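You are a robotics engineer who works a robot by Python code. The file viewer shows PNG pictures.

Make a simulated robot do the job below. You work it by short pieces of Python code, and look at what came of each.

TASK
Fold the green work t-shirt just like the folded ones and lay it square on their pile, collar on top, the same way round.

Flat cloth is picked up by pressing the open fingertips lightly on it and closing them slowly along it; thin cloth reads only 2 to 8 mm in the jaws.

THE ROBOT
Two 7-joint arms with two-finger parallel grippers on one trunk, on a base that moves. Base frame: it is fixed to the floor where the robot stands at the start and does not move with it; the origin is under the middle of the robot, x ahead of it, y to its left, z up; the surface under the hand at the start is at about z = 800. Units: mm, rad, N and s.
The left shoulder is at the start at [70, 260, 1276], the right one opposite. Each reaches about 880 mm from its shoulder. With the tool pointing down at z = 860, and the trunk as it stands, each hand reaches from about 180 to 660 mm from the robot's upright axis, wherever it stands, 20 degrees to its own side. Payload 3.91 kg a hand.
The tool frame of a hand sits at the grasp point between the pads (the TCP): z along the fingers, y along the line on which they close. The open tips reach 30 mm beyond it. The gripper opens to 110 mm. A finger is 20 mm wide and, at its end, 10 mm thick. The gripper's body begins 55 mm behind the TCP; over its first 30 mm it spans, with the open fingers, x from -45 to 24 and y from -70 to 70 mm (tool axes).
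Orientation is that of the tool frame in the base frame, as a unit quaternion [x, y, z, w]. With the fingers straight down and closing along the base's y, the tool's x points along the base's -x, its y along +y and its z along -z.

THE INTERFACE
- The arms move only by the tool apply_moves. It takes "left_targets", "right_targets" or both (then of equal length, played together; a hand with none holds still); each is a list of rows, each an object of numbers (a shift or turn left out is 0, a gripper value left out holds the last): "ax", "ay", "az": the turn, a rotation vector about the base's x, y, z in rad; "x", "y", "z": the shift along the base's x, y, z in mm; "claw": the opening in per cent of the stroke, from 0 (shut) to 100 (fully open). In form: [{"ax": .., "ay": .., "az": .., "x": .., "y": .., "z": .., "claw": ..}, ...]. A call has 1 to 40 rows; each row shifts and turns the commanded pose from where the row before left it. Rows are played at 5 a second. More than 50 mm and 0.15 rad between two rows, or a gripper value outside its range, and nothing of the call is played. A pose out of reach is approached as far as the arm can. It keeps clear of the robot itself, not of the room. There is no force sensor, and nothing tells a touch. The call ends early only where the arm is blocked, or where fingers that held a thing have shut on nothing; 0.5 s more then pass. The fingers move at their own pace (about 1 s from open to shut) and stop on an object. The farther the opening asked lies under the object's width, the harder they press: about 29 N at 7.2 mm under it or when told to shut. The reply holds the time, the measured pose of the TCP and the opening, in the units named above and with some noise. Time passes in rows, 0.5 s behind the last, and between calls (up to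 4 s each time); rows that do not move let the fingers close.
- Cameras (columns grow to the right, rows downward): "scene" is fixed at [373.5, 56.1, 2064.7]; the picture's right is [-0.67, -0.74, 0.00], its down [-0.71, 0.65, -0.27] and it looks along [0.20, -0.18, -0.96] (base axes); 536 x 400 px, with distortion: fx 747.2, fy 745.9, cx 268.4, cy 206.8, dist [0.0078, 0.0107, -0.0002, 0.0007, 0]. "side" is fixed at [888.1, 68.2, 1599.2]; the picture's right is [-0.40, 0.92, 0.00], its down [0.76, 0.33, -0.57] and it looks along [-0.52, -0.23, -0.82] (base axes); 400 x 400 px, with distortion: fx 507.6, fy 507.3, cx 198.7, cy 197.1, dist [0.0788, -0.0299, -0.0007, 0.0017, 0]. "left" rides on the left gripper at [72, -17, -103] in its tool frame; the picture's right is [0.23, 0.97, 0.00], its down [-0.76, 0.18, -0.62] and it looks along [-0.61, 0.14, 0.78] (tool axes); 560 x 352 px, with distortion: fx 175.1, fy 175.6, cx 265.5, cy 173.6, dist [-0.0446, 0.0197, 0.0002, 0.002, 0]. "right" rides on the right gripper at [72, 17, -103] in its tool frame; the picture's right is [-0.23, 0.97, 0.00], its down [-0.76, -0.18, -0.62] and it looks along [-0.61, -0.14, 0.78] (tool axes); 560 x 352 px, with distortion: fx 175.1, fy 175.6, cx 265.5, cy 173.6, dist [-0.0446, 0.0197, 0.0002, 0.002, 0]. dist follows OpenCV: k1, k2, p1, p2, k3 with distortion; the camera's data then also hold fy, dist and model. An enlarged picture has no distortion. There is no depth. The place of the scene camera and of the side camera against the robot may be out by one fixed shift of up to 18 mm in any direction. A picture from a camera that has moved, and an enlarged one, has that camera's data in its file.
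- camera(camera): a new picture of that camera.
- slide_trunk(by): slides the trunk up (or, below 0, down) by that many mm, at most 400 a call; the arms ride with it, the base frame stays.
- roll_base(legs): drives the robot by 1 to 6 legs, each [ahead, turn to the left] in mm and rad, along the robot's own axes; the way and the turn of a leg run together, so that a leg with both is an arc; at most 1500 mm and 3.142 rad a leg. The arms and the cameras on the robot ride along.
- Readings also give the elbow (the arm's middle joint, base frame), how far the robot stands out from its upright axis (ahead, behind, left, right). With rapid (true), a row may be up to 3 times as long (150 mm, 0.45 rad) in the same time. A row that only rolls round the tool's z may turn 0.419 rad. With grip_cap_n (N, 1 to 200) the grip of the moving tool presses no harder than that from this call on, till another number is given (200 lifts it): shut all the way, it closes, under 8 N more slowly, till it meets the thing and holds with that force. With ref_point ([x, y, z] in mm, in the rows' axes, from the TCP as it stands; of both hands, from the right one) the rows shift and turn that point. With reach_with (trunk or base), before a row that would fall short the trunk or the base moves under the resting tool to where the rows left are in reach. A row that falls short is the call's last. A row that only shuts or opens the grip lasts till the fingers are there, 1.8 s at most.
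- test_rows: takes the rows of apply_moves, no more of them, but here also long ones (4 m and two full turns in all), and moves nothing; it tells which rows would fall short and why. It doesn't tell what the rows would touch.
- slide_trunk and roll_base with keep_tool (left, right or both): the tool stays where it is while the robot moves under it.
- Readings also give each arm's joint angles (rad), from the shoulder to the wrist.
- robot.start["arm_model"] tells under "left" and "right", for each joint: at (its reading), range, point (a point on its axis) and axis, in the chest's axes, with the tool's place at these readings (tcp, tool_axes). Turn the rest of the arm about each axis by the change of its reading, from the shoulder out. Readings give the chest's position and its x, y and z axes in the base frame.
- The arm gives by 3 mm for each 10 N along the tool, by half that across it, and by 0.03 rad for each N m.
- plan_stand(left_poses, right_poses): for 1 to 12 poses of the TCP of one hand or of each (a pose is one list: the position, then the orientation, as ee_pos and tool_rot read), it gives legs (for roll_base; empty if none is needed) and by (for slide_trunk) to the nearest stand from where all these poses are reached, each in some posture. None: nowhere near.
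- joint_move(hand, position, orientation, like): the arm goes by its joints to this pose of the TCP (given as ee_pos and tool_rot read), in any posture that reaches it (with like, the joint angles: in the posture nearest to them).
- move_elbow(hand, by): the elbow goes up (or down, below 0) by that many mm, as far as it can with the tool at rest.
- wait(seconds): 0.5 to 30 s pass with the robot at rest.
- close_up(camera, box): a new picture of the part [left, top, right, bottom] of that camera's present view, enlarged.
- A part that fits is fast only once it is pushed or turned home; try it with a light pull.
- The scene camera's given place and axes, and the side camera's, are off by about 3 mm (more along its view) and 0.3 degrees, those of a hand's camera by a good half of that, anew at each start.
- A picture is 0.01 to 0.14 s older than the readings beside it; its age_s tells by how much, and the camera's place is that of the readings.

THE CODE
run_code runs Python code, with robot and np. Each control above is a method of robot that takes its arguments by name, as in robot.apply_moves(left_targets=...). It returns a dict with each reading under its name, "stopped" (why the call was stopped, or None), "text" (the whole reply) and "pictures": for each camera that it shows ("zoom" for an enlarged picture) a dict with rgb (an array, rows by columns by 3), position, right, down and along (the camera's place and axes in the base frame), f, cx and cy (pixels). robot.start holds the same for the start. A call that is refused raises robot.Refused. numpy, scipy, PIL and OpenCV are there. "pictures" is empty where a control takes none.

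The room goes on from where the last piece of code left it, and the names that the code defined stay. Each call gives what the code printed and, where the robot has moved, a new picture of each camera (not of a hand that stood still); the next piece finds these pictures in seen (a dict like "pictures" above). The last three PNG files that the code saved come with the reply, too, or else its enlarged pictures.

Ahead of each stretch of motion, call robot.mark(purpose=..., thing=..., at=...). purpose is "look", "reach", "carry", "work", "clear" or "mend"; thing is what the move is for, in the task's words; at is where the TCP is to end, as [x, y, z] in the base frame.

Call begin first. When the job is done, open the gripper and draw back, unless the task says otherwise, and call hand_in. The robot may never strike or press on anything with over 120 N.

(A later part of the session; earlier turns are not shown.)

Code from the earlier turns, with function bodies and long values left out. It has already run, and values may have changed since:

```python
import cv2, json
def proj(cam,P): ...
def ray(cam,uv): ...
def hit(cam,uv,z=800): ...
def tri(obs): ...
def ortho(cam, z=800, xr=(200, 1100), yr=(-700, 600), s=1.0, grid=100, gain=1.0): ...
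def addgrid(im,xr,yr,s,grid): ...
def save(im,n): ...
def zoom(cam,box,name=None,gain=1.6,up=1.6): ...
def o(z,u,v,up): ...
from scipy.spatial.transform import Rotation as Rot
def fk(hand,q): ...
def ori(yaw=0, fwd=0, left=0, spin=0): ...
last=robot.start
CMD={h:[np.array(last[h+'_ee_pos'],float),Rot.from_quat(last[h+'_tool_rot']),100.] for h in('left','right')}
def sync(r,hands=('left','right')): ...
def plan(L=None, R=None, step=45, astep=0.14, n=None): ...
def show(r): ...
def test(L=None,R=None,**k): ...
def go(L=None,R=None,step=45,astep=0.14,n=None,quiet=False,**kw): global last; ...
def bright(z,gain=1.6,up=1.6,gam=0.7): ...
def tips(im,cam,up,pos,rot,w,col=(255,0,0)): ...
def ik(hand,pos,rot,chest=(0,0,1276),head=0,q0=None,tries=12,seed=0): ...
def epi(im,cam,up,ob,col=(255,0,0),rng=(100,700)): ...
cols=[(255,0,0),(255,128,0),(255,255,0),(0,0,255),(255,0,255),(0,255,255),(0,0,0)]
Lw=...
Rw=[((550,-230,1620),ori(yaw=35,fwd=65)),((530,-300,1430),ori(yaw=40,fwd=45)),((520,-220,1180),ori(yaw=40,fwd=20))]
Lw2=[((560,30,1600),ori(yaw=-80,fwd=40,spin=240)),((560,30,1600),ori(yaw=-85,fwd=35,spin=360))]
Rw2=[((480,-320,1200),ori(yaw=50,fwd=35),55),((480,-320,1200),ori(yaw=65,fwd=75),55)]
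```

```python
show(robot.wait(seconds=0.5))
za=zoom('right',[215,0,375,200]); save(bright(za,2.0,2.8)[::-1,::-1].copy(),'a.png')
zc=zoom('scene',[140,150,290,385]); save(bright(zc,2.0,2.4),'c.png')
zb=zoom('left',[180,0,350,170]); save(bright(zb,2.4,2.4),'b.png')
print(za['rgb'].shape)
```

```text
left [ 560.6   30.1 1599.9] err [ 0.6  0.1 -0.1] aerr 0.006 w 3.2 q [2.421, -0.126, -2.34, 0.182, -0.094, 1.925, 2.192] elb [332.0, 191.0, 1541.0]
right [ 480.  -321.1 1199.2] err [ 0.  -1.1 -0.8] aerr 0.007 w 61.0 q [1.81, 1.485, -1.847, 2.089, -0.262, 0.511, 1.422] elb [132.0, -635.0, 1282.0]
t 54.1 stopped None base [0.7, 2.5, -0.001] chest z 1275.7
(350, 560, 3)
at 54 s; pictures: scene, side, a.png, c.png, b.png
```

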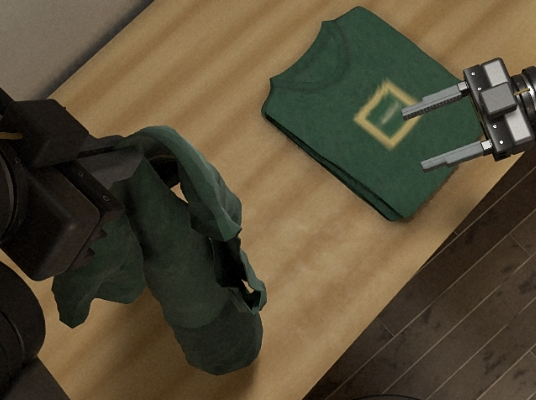

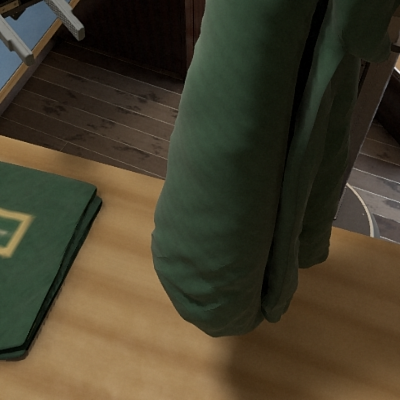

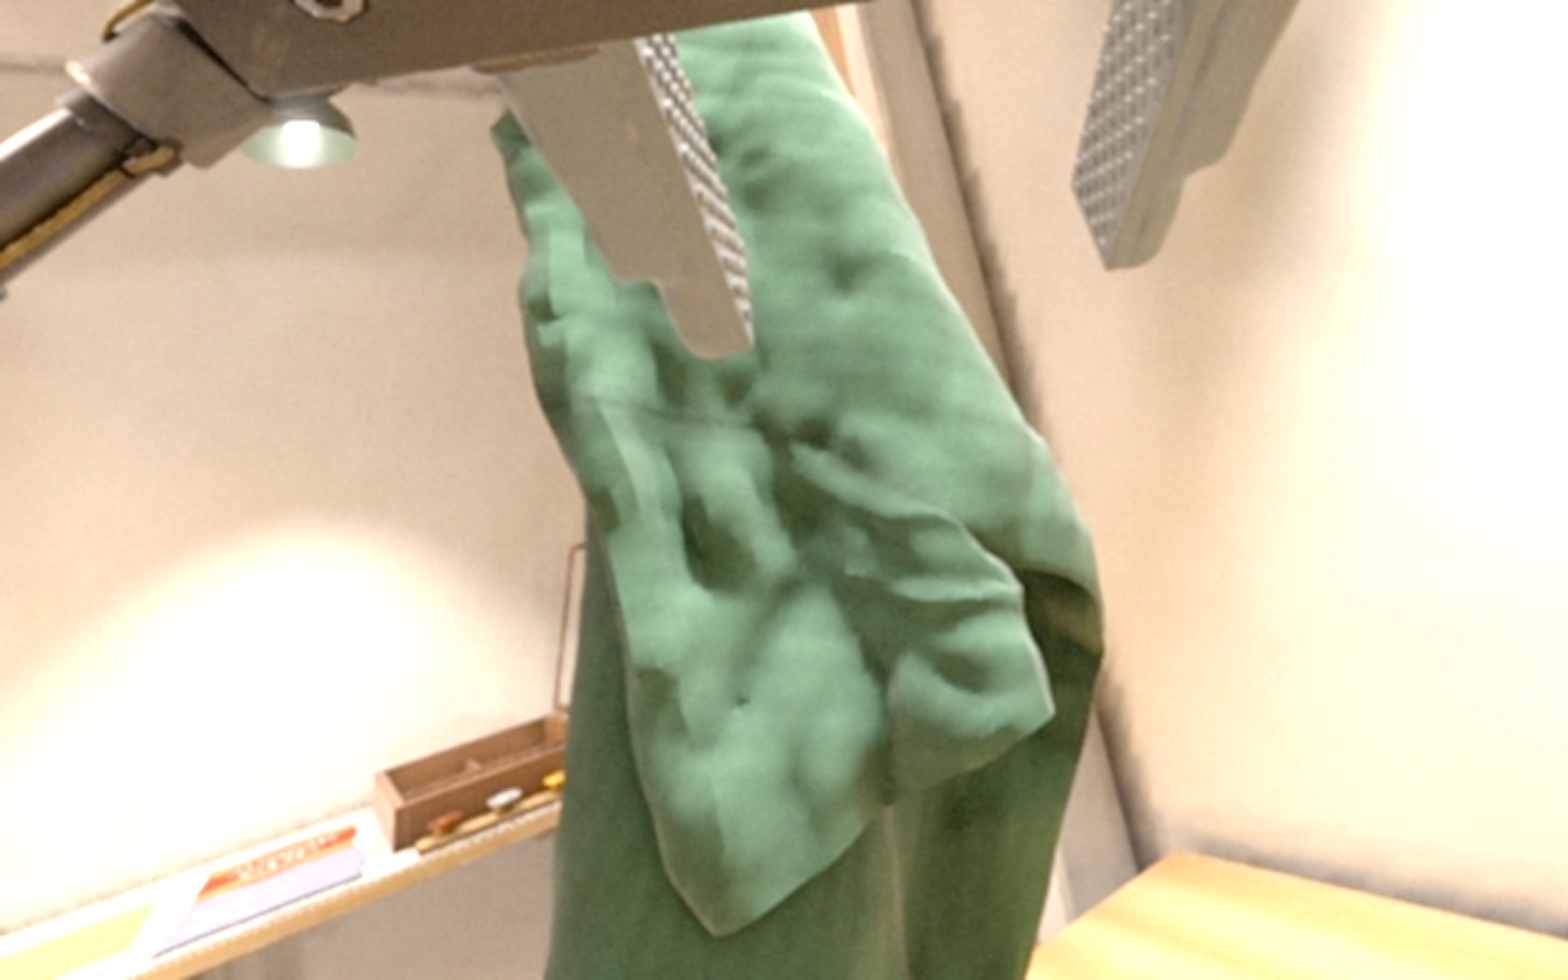

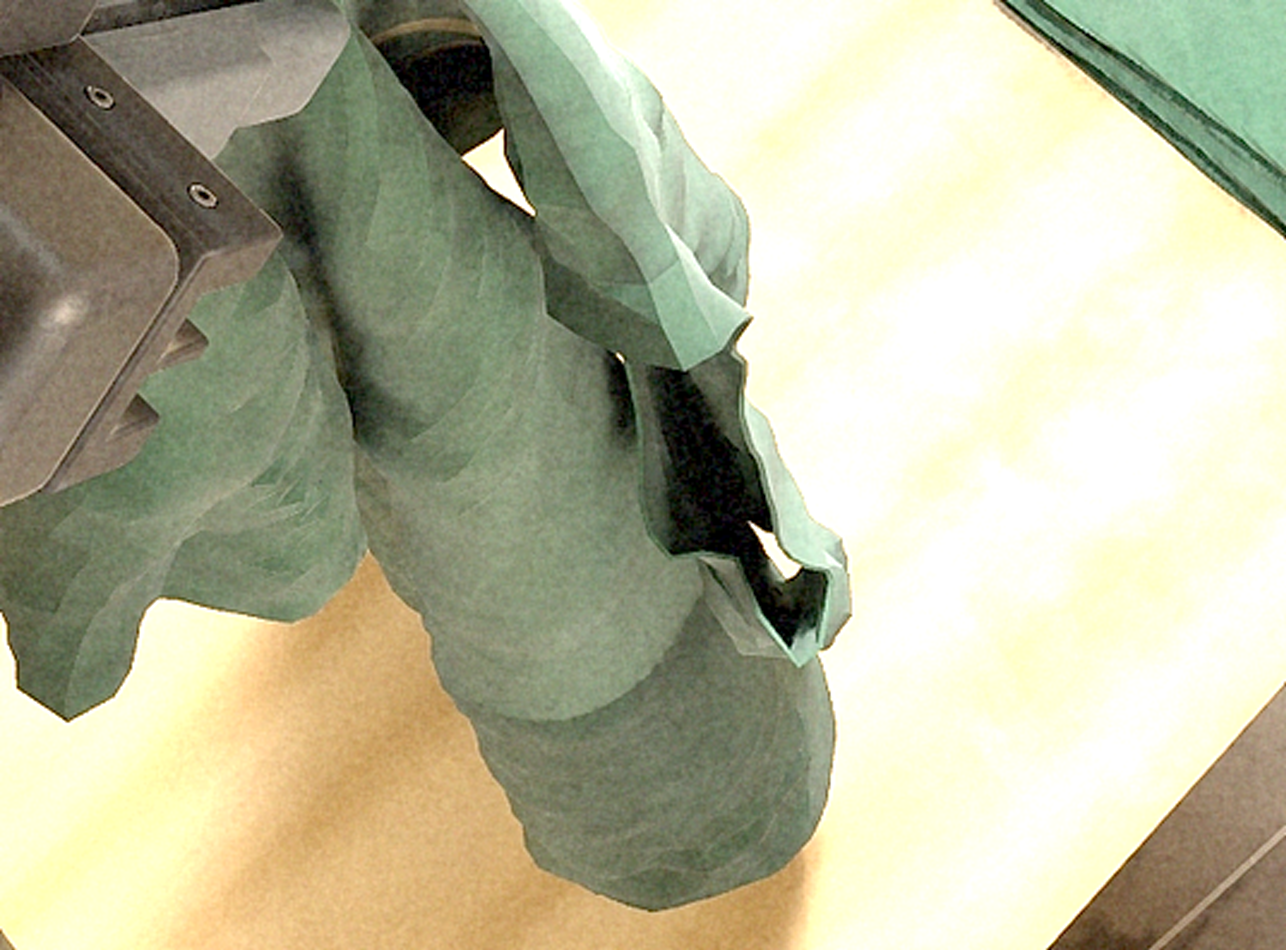

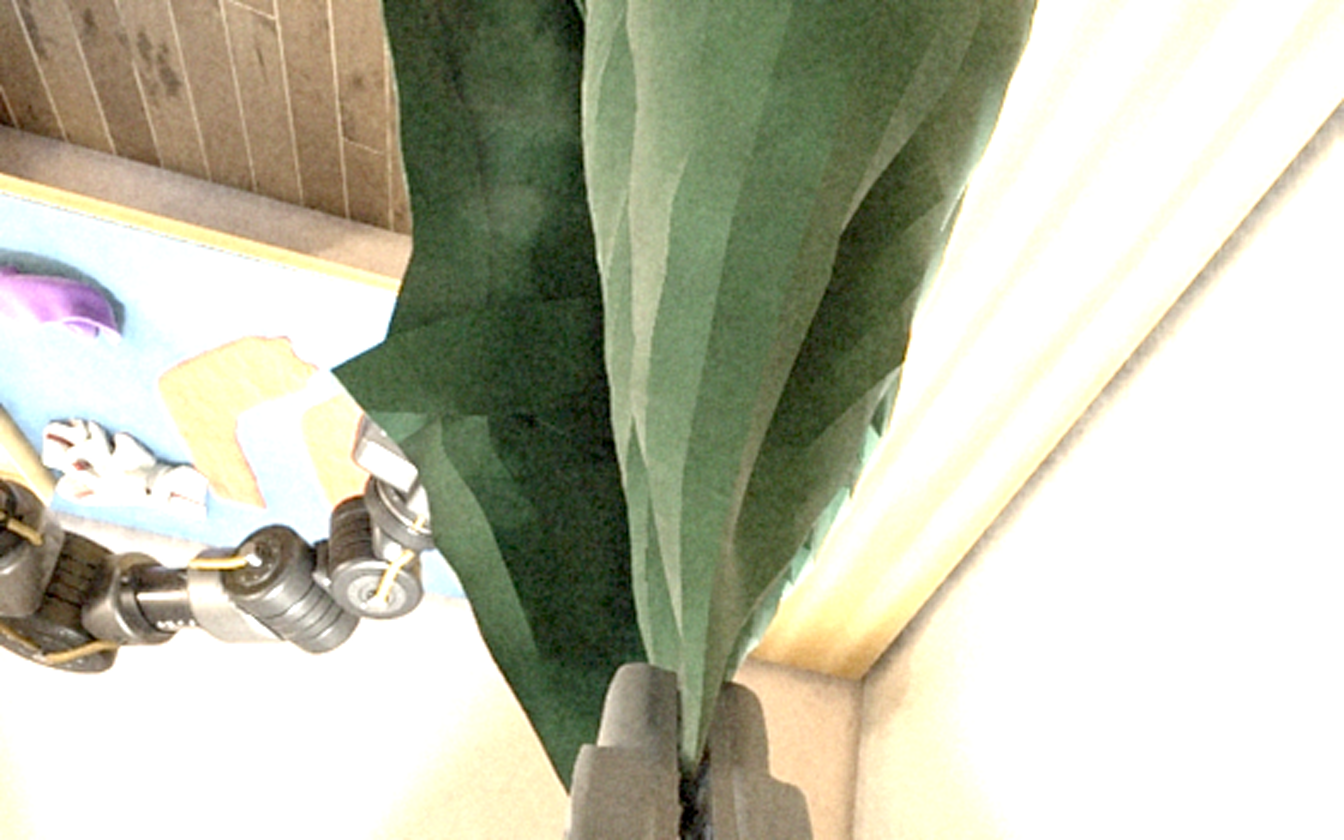

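```python
def of(z,u,v,up): 
    h,w=z['rgb'].shape[:2]; return o(z,w*up-1-u,h*up-1-v,up)
print('collar pt',tri([of(za,492,127,2.8),o(zc,800,665,2.4)]))
print('collar pt held side',tri([o(zb,332,369,2.4),o(zc,685,370,2.4)]))
ic=bright(zc,2.0,2.4)
for p,c in zip([(492,127),(522,290),(545,402),(750,425),(1035,440),(600,525),(720,935),(1052,712)],cols+[(255,255,255)]):
    epi(ic,zc,2.4,of(za,*p,2.8),c)
save(ic,'c.png')
for pos,rot in [((640,-80,1580),ori(yaw=-35,fwd=60,spin=360)),((620,-60,1600),ori(yaw=-30,fwd=60,spin=360))]:
    print(ik('left',pos,rot,q0=np.array(last['left_joint angles'])))
    test(L=[(pos,rot)])
```

```text
collar pt (array([ 447.82156256,    5.65849448, 1367.72295017]), [2.0, 2.0])
collar pt held side (array([ 487.10401315,   -3.61106405, 1512.53843794]), [2.8, 2.8])
(array([ 2.47, -0.14, -1.74,  0.67, -1.02,  0.43,  2.16]), np.float64(0.001), np.float64(0.26), array([ 304.,  178., 1564.]))
7 rows: every row is in reach
(array([ 2.54, -0.11, -1.74,  0.73, -1.09,  0.4 ,  2.23]), np.float64(0.001), np.float64(0.29), array([ 285.,  188., 1580.]))
8 rows: every row is in reach
at 54 s; pictures: scene, side, c.png
```

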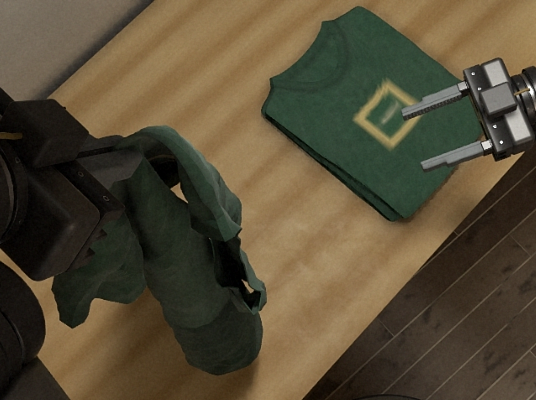

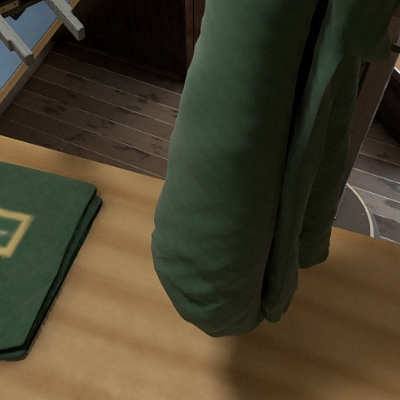

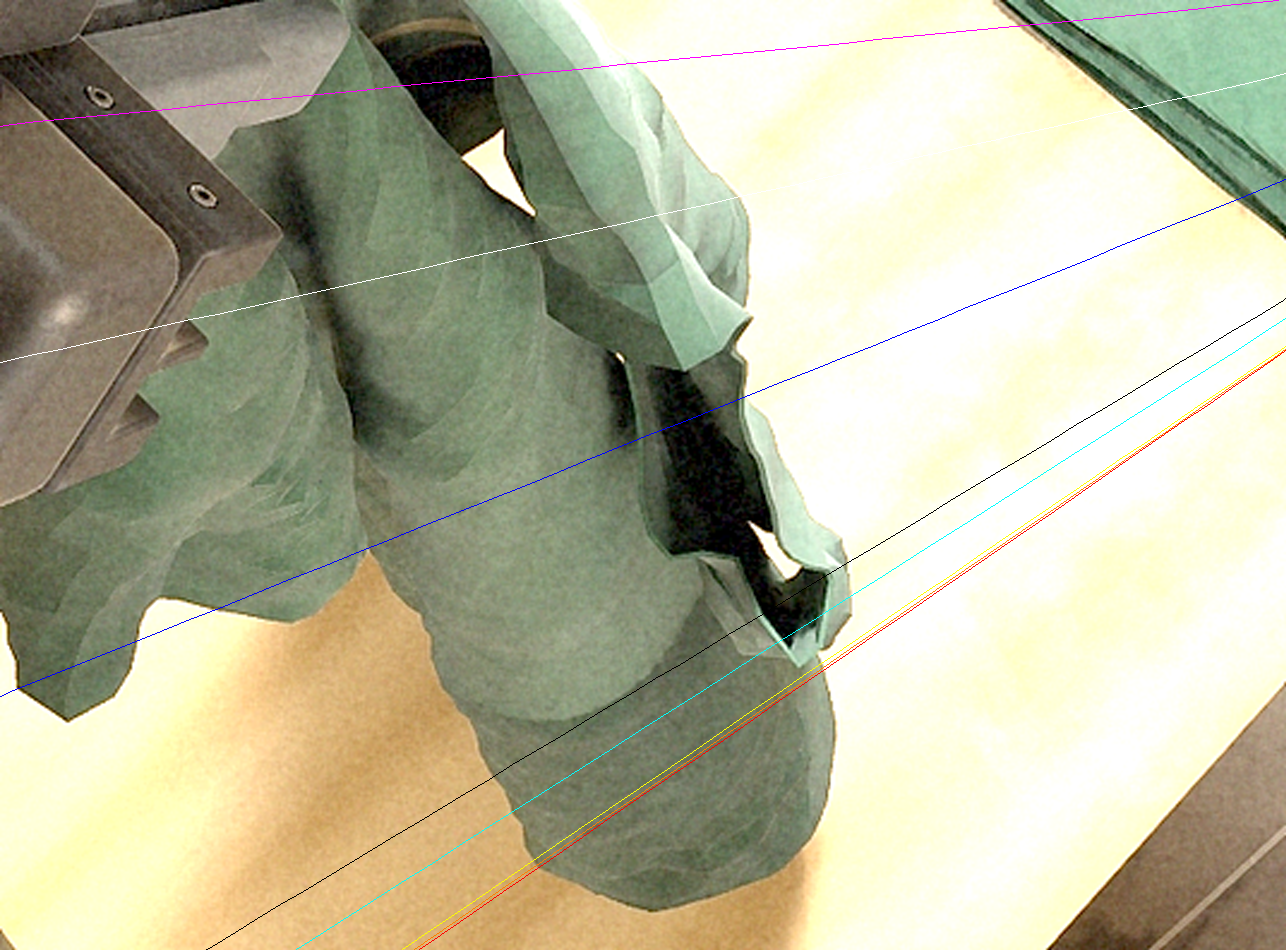

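```python
Lw=[((630,-45,1590),ori(yaw=-25,fwd=52,spin=360))]
Rw=[((490,-300,1235),ori(yaw=48,fwd=98),55)]
test(L=Lw,R=Rw)
robot.mark(purpose='reach',thing='other shoulder of the green t-shirt',at=[490,-300,1235])
r=go(L=Lw,R=Rw,astep=0.1)
r=robot.wait(seconds=2)
za=zoom('right',[190,20,350,190]); save(bright(za,2.0,2.8)[::-1,::-1].copy(),'a.png')
```

```text
8 rows: every row is in reach
left [ 630.6  -44.  1589.9] err [ 0.6  1.  -0.1] aerr 0.009 w 3.2 q [2.618, -0.234, -2.241, 0.627, -0.855, 0.855, 2.478] elb [268.0, 149.0, 1580.0]
right [ 490.3 -300.9 1234.7] err [ 0.3 -0.9 -0.3] aerr 0.009 w 61.0 q [1.611, 1.482, -1.95, 2.267, 0.382, 0.112, 1.374] elb [133.0, -634.0, 1267.0]
t 57.2 stopped None base [0.7, 2.5, -0.001] chest z 1275.5
at 59 s; pictures: scene, right, left, side, a.png
```

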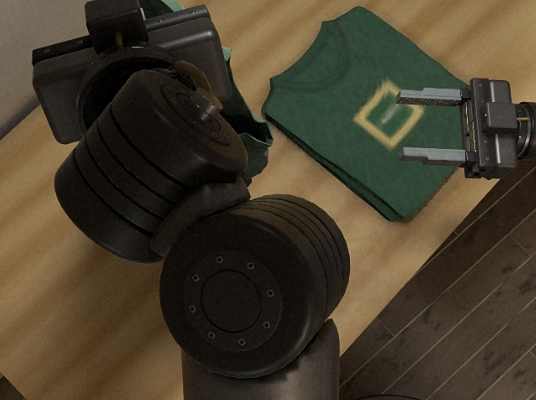

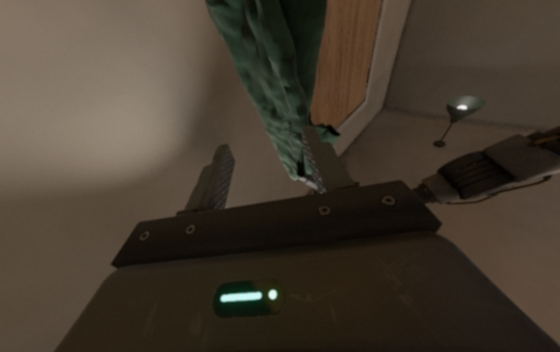

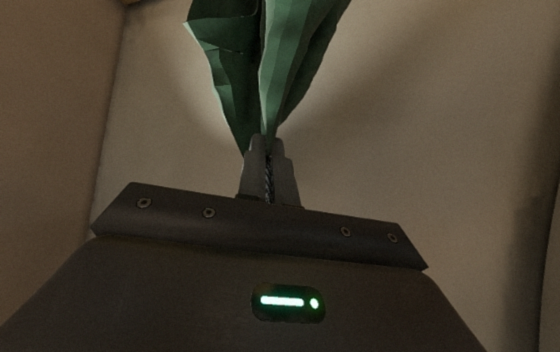

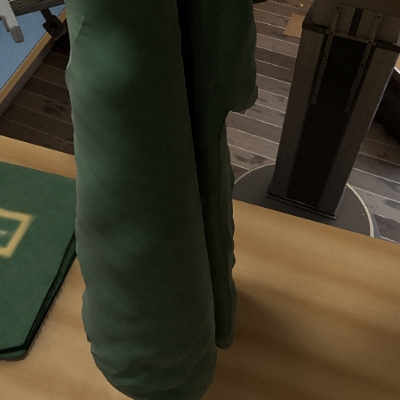

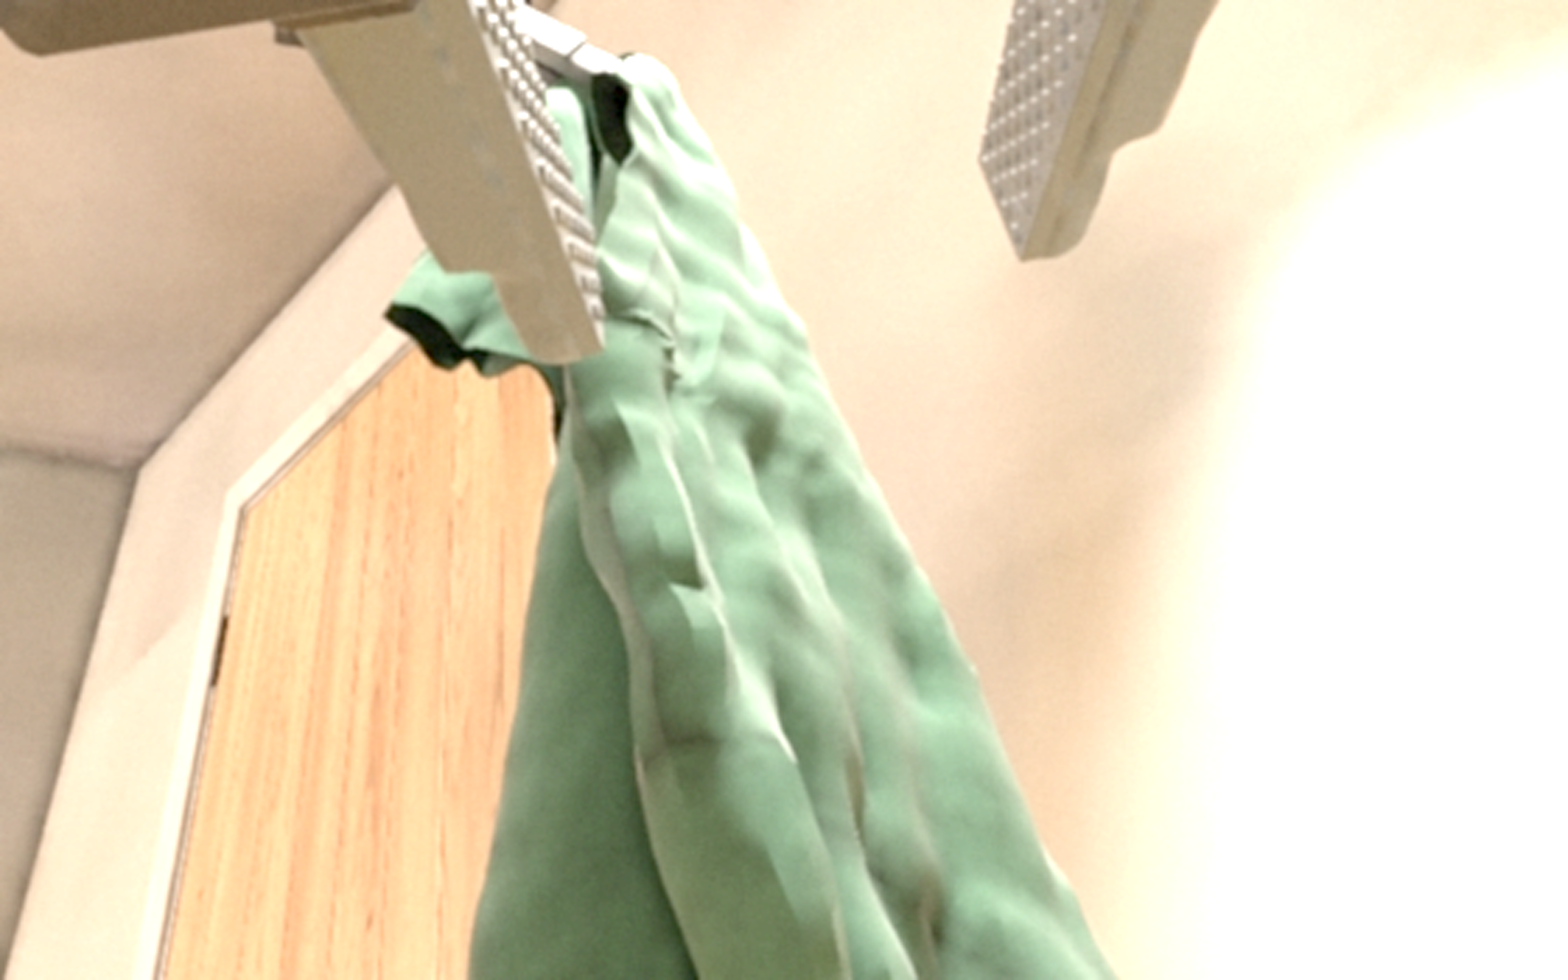

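```python
za=zoom('right',[235,20,335,130]); save(bright(za,2.0,2.8)[::-1,::-1].copy(),'a.png')
zc=zoom('scene',[205,80,295,200]); save(bright(zc,2.2,2.0),'c.png')
zb=zoom('right',[180,0,380,200]); save(bright(zb,2.0,2.4)[::-1,::-1].copy(),'b.png')
```

```text
at 62 s; pictures: a.png, c.png, b.png
```

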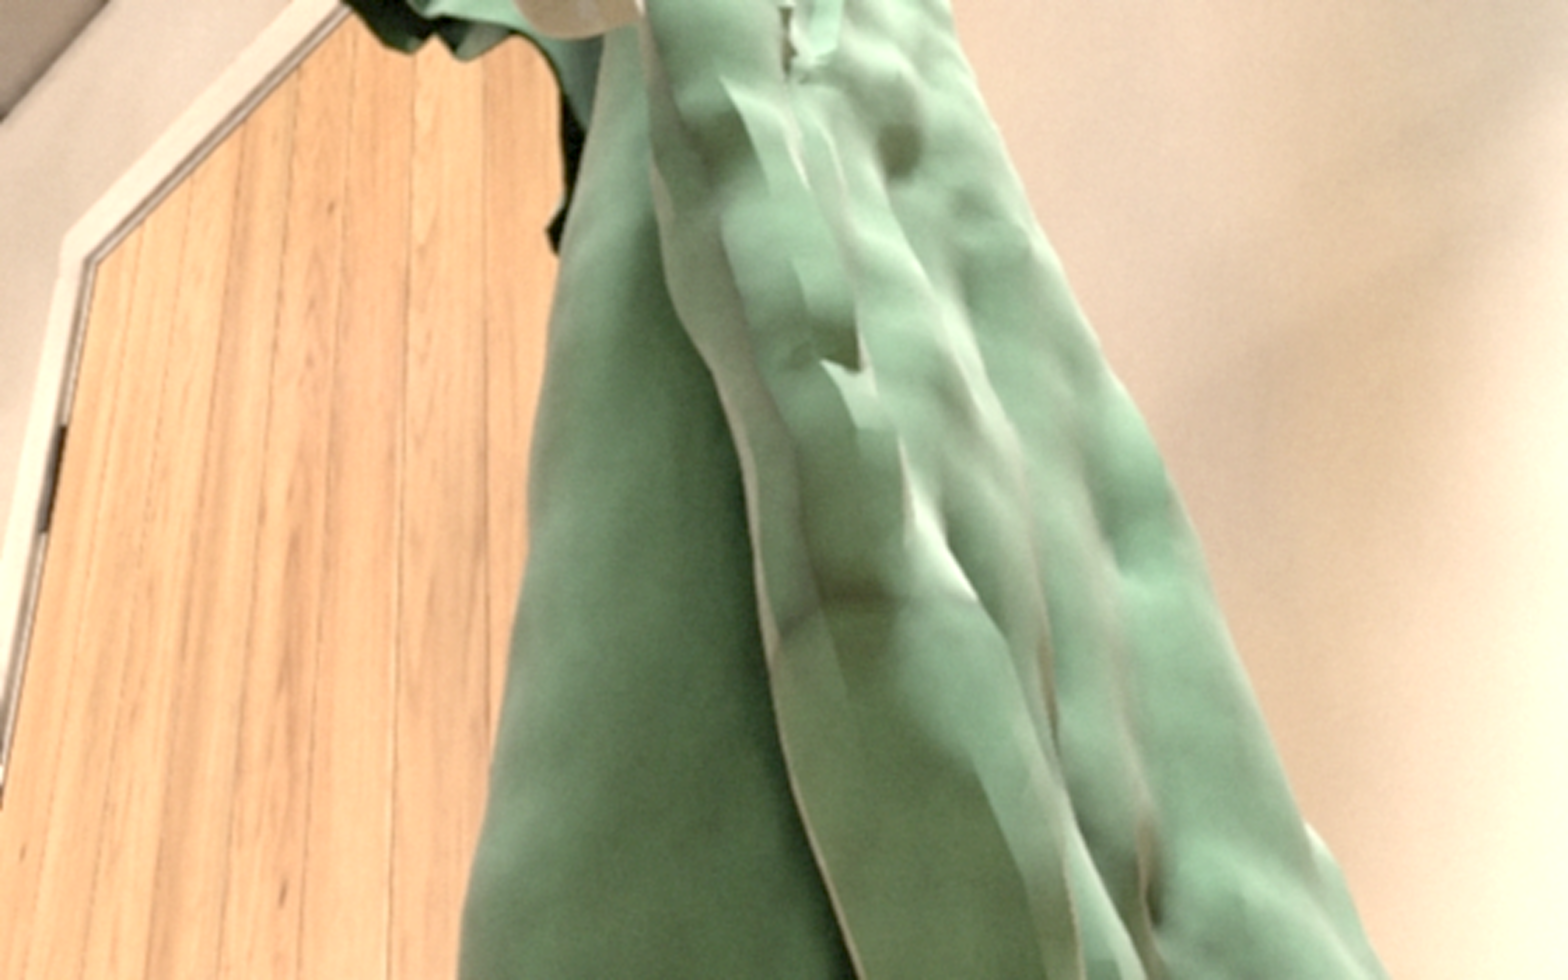

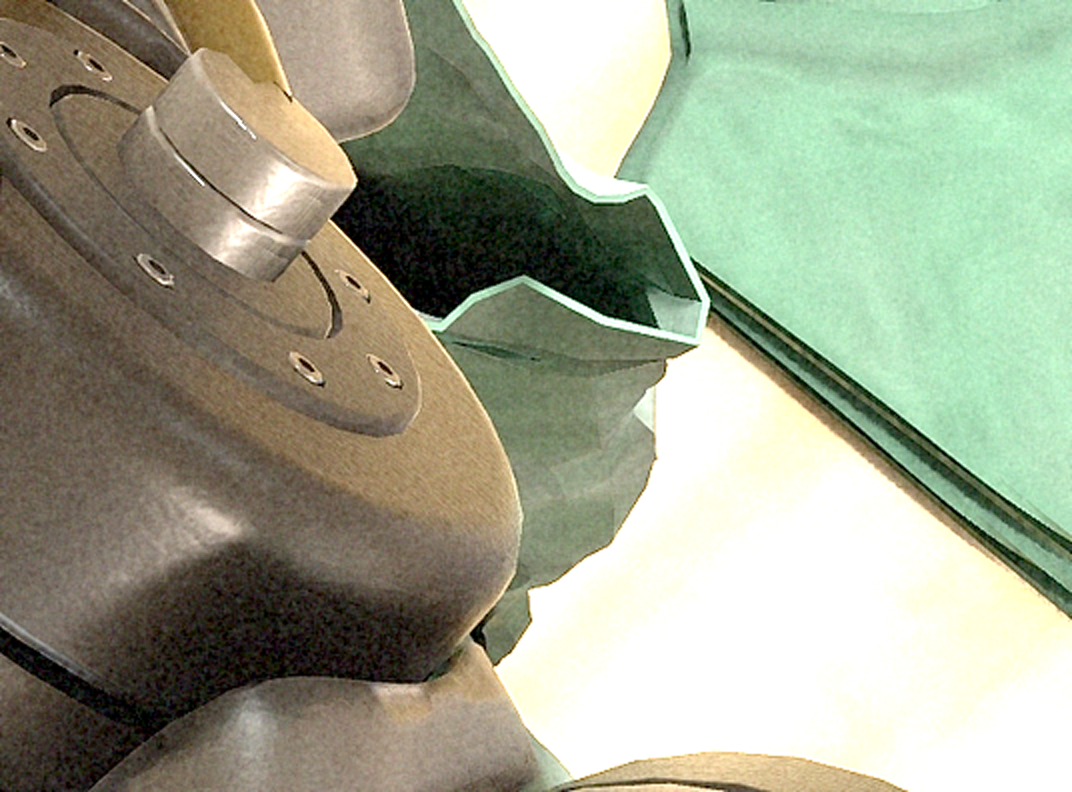

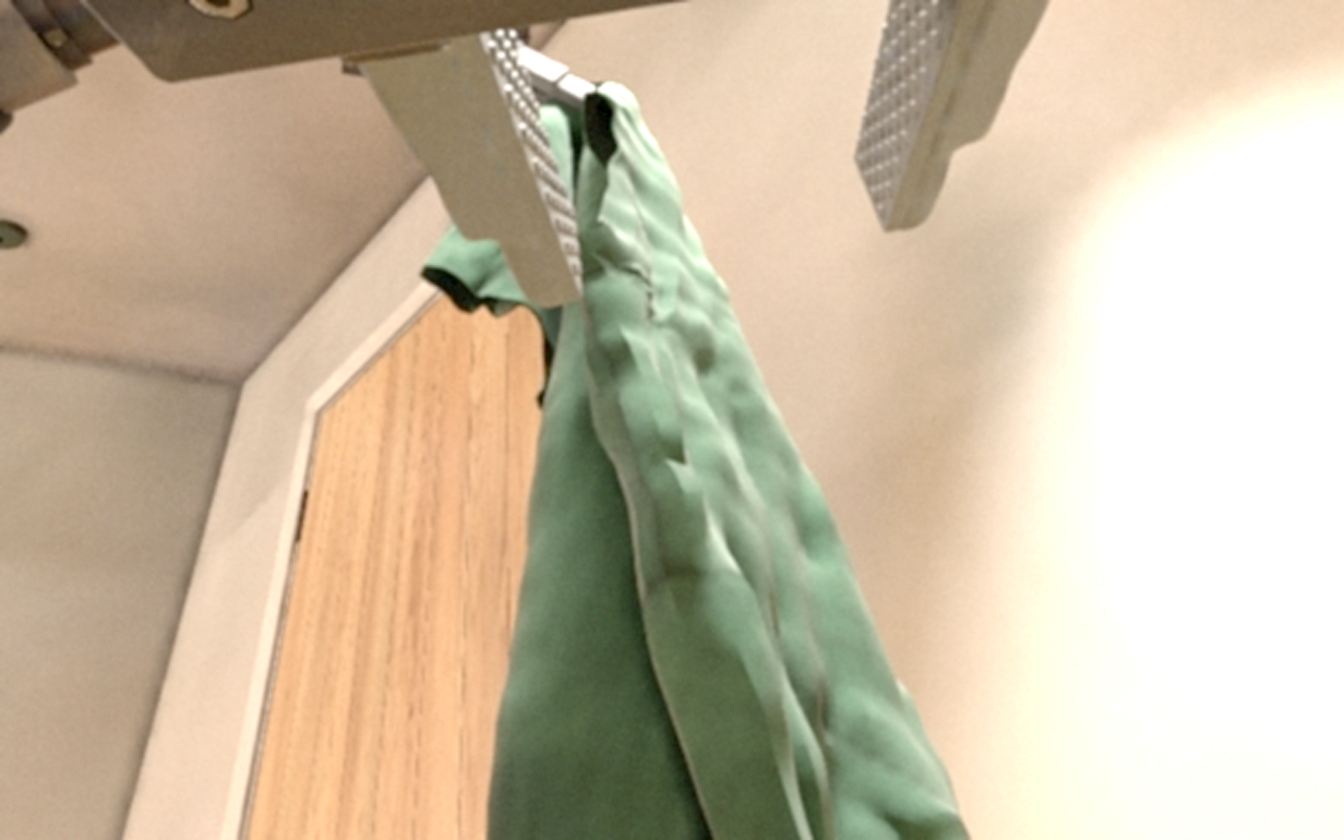

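```python
Cp,e=tri([of(zb,607,160,2.4),o(zc,702,335,2.0)]); print(Cp,e)
ob1=of(za,818,600,2.8); o_,d_=ray(*ob1)
for t in range(240,340,10):
    P=o_+t*d_; print(t,P.round(),np.linalg.norm(P-Cp).round(),((proj(zc,P)+.5)*2).round())
```

```text
[ 574.0773764  -141.03332437 1392.39313211] [16.5, 16.5]
240 [ 560. -178. 1208.] 189.0 [918. 542.]
250 [ 566. -171. 1211.] 184.0 [866. 541.]
260 [ 573. -163. 1213.] 181.0 [814. 540.]
270 [ 579. -155. 1215.] 178.0 [761. 538.]
280 [ 585. -148. 1218.] 175.0 [708. 537.]
290 [ 591. -140. 1220.] 173.0 [655. 535.]
300 [ 597. -133. 1223.] 171.0 [601. 534.]
310 [ 603. -125. 1225.] 170.0 [548. 533.]
320 [ 609. -118. 1228.] 170.0 [494. 531.]
330 [ 615. -110. 1230.] 170.0 [439. 530.]
at 62 s; pictures: none, as the robot has not moved
```

```python
ib=bright(zb,2.0,2.4)
for p,c in zip([(700,343),(708,298),(648,188),(525,278),(655,460),(610,545)],cols): epi(ib,zb,2.4,o(zc,*p,2.0),c,rng=(500,1000))
o2,d2=ray(*o(zc,700,343,2.0))
for zz in range(1250,1451,25):
    P=o2+d2*(zz-o2[2])/d2[2]; uv=(proj(zb,P)+.5)*2.4; cv2.circle(ib,tuple(uv.astype(int)),3,(255,0,0),-1); print(P.round(),(np.array(ib.shape[1::-1])-uv).round())
save(ib[::-1,::-1].copy(),'b.png')
```

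```text
[ 604. -163. 1250.] [718. 456.]
[ 597. -157. 1275.] [680. 398.]
[ 590. -150. 1300.] [645. 346.]
[ 583. -143. 1325.] [614. 299.]
[ 576. -136. 1350.] [587. 257.]
[ 569. -130. 1375.] [562. 219.]
[ 562. -123. 1400.] [539. 185.]
[ 555. -116. 1425.] [518. 154.]
[ 548. -110. 1450.] [499. 125.]
at 62 s; pictures: b.png
```

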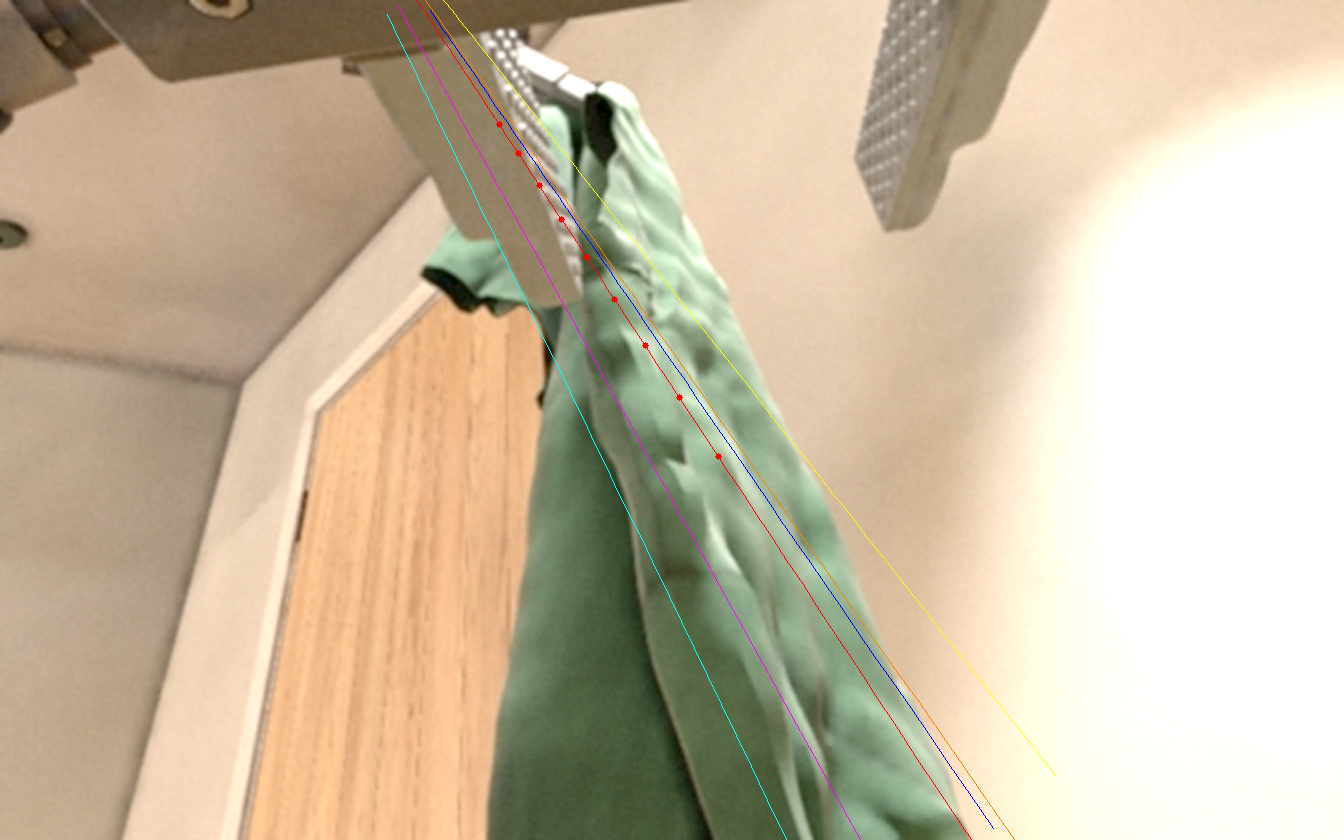

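```python
Sh=o_+294*d_
Rg=ori(yaw=37,fwd=104); d=Rg.apply([0,0,1])
test(R=[(Sh-75*d,Rg,58),(Sh,Rg)])
robot.mark(purpose='reach',thing='other shoulder of the green t-shirt',at=list(Sh.round()))
r=go(R=[(Sh-75*d,Rg,58)],step=35)
z1=zoom('right',[190,30,350,170]); im=bright(z1,2.0,2.4); tips(im,z1,2.4,Sh,Rg,62)
uv=(proj(z1,Sh)+.5)*2.4; cv2.circle(im,tuple(uv.astype(int)),5,(0,0,255),1); epi(im,z1,2.4,ob1,(255,255,0),(260,330)); save(im[::-1,::-1].copy(),'a.png')
```

```text
5 rows: every row is in reach
left [ 630.2  -45.3 1590.7] err [ 0.2 -0.3  0.7] aerr 0.003 w 3.2 q [2.618, -0.244, -2.257, 0.609, -0.855, 0.873, 2.484] elb [268.0, 145.0, 1578.0]
right [ 535.8 -182.4 1203.4] err [ 0.7 -1.3  0.2] aerr 0.006 w 64.0 q [1.342, 0.986, -1.96, 2.309, 0.901, -0.393, 0.915] elb [294.0, -560.0, 1211.0]
t 63.6 stopped None base [0.7, 2.5, -0.001] chest z 1274.8
at 64 s; pictures: scene, right, side, a.png
```

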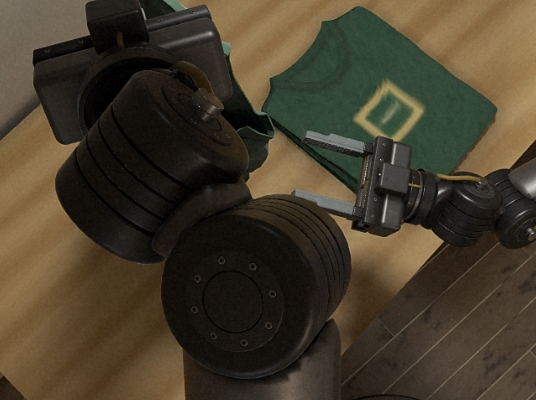

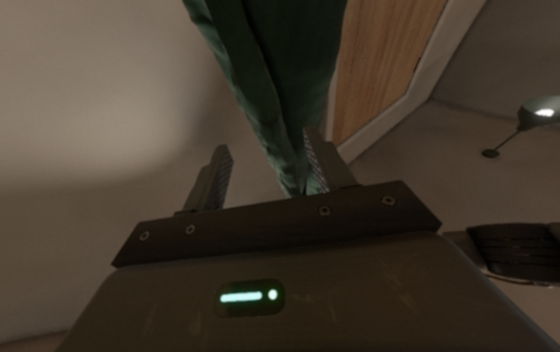

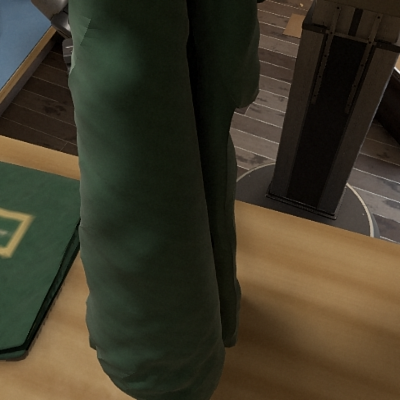

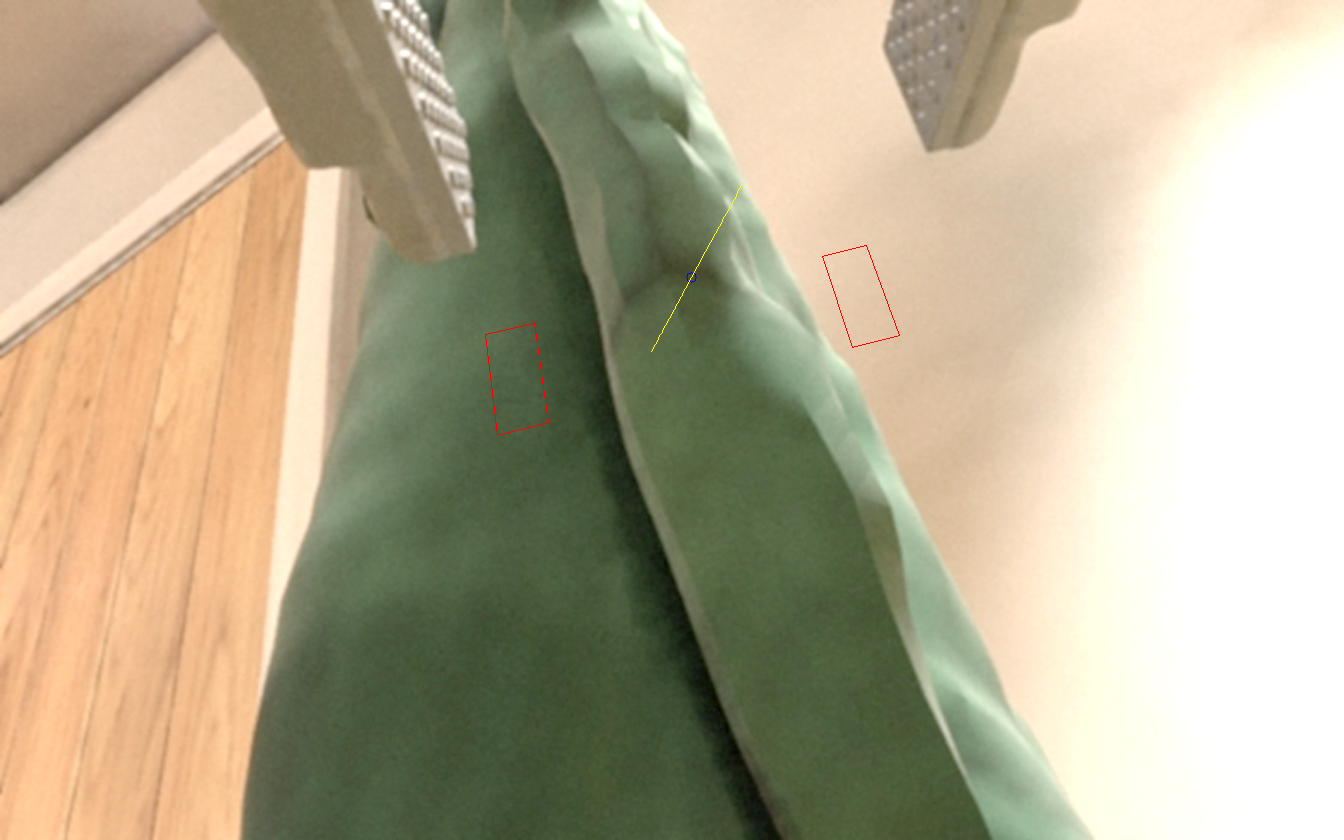

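```python
Sh2,e=tri([ob1,of(z1,668,272,2.4)]); print(Sh2,e)
o2,d2=ray(*of(z1,678,272,2.4)); G=o2+d2*np.dot(Sh2-o2,d2); print(G)
r=go(R=[(G-40*d,Rg,48),(G-1*d,Rg,48)],step=[25,15])
z1=zoom('right',[190,60,350,200]); save(bright(z1,2.2,2.4)[::-1,::-1].copy(),'a.png')
zc=zoom('scene',[205,80,315,200]); save(bright(zc,2.2,1.6),'c.png')
```

```text
[ 593.27801114 -134.42675673 1223.14610322] [2.1, 2.1]
[ 592.95438232 -134.92027817 1223.88036533]
left [ 630.5  -45.  1590.6] err [0.5 0.  0.6] aerr 0.003 w 3.2 q [2.618, -0.244, -2.258, 0.607, -0.855, 0.873, 2.484] elb [268.0, 145.0, 1578.0]
right [ 592.4 -137.1 1222.9] err [ 0.2 -1.6 -0.7] aerr 0.004 w 53.0 q [1.435, 0.822, -1.922, 2.133, 0.819, -0.483, 1.058] elb [345.0, -518.0, 1227.0]
t 66.9 stopped None base [0.7, 2.5, -0.001] chest z 1274.7
at 68 s; pictures: scene, right, side, a.png, c.png
```

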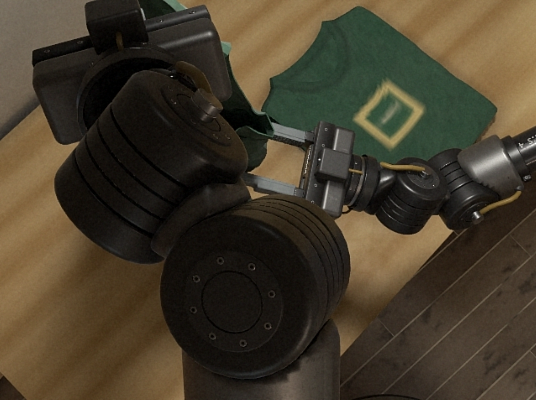

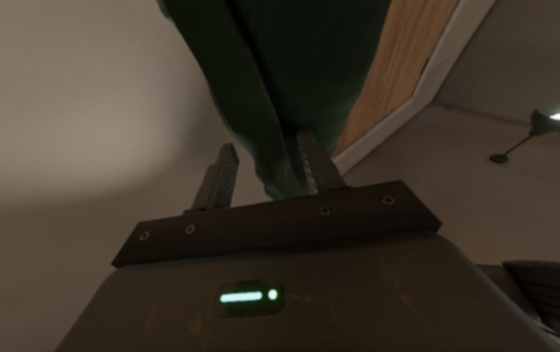

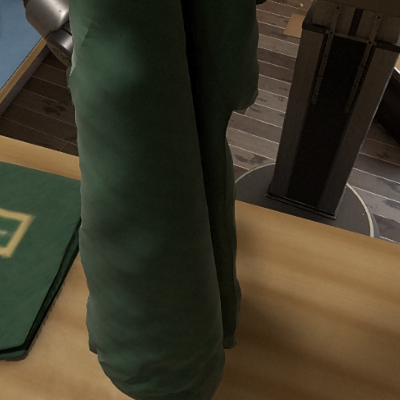

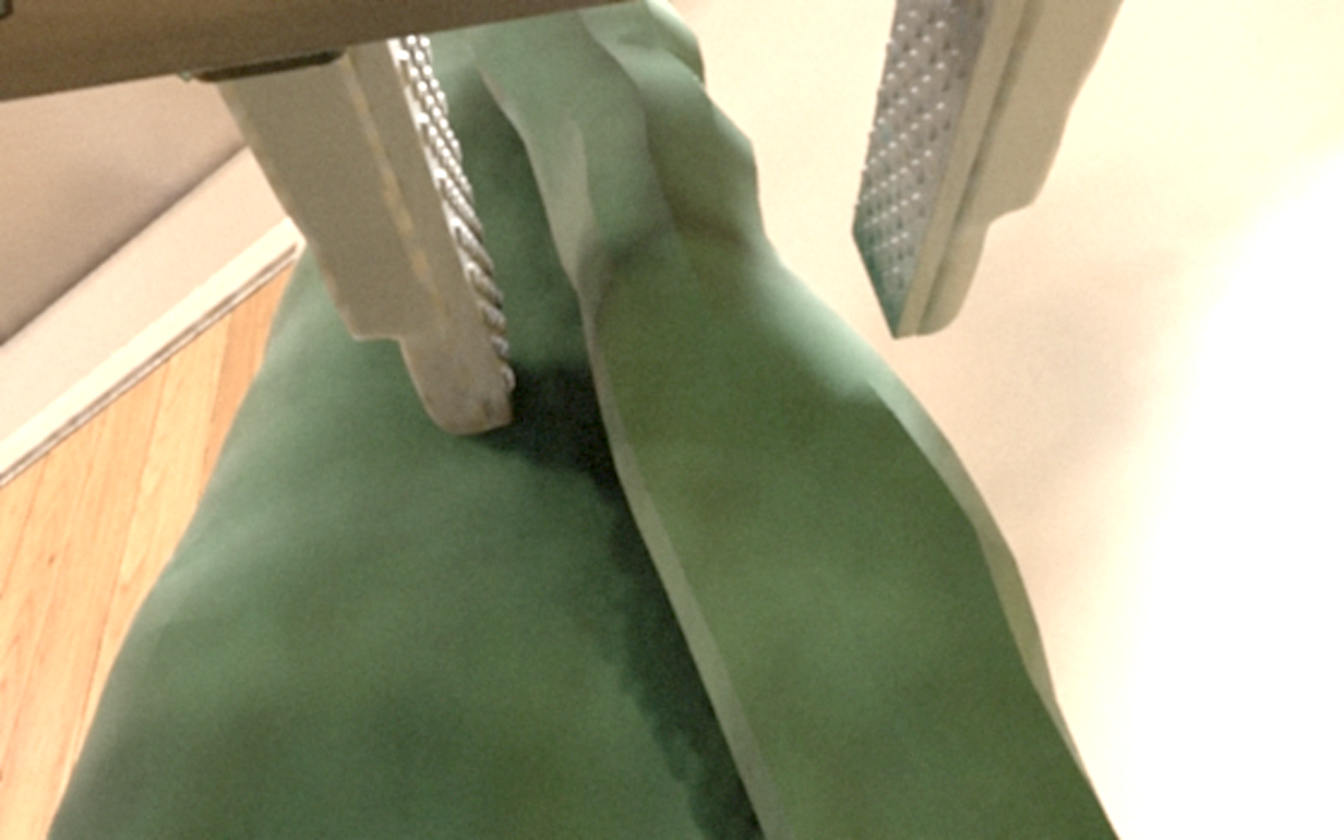

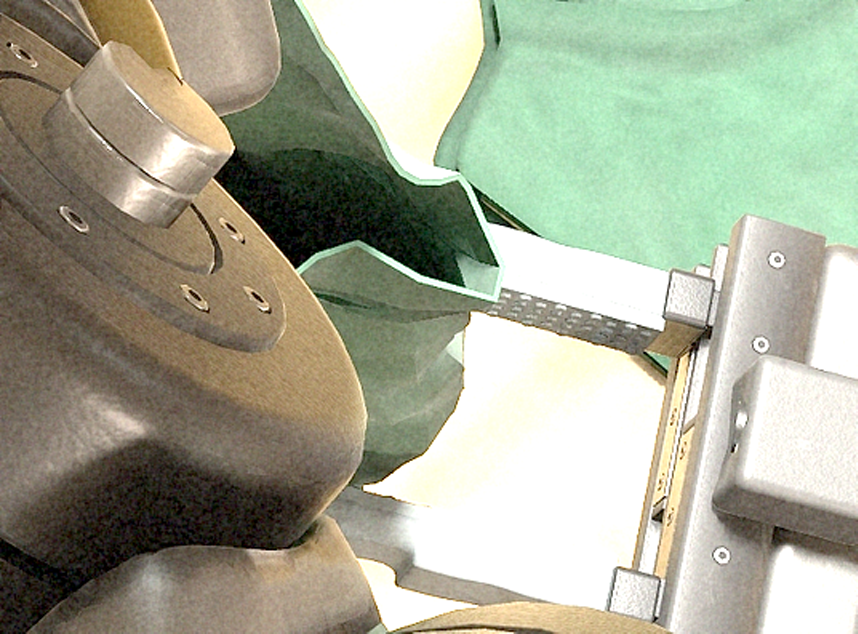

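```python
print((np.array([1344,840])-(proj(z1,np.array(last['right_ee_pos']))+.5)*2.4).round())
r=go(R=[(None,None,0),(None,None,0)],n=[4,2])
z1=zoom('right',[190,60,350,200]); save(bright(z1,2.2,2.0)[::-1,::-1].copy(),'a.png')
def Lh(p,inw=30,yaw=0): return Rot.from_euler('z',yaw,degrees=True)*Rot.from_euler('y',-p,degrees=True)*ori(yaw=-90,fwd=inw,spin=360)
def Rh(p,inw=30,yaw=0): return Rot.from_euler('z',yaw,degrees=True)*Rot.from_euler('y',-p,degrees=True)*ori(yaw=90,fwd=inw)
print(np.linalg.norm(CMD['left'][0]-CMD['right'][0]))
Lw=[((620,60,1560),ori(yaw=-45,fwd=52,spin=345)),((600,205,1530),Lh(40))]
Rw=[((590,-200,1340),ori(yaw=50,fwd=80)),((630,-145,1530),Rh(40))]
test(L=Lw,R=Rw)
```

```text
[702. 211.]
left [ 630.7  -44.9 1590.5] err [0.7 0.1 0.5] aerr 0.003 w 3.2 q [2.618, -0.244, -2.258, 0.607, -0.855, 0.873, 2.484] elb [268.0, 145.0, 1578.0]
right [ 592.4 -136.7 1222.5] err [ 0.2 -1.2 -1.1] aerr 0.004 w 3.2 q [1.433, 0.822, -1.922, 2.133, 0.819, -0.485, 1.058] elb [345.0, -518.0, 1226.0]
t 74.7 stopped None base [0.7, 2.5, -0.001] chest z 1274.7
379.26533704854467
12 rows: every row is in reach
at 75 s; pictures: scene, right, side, a.png
```

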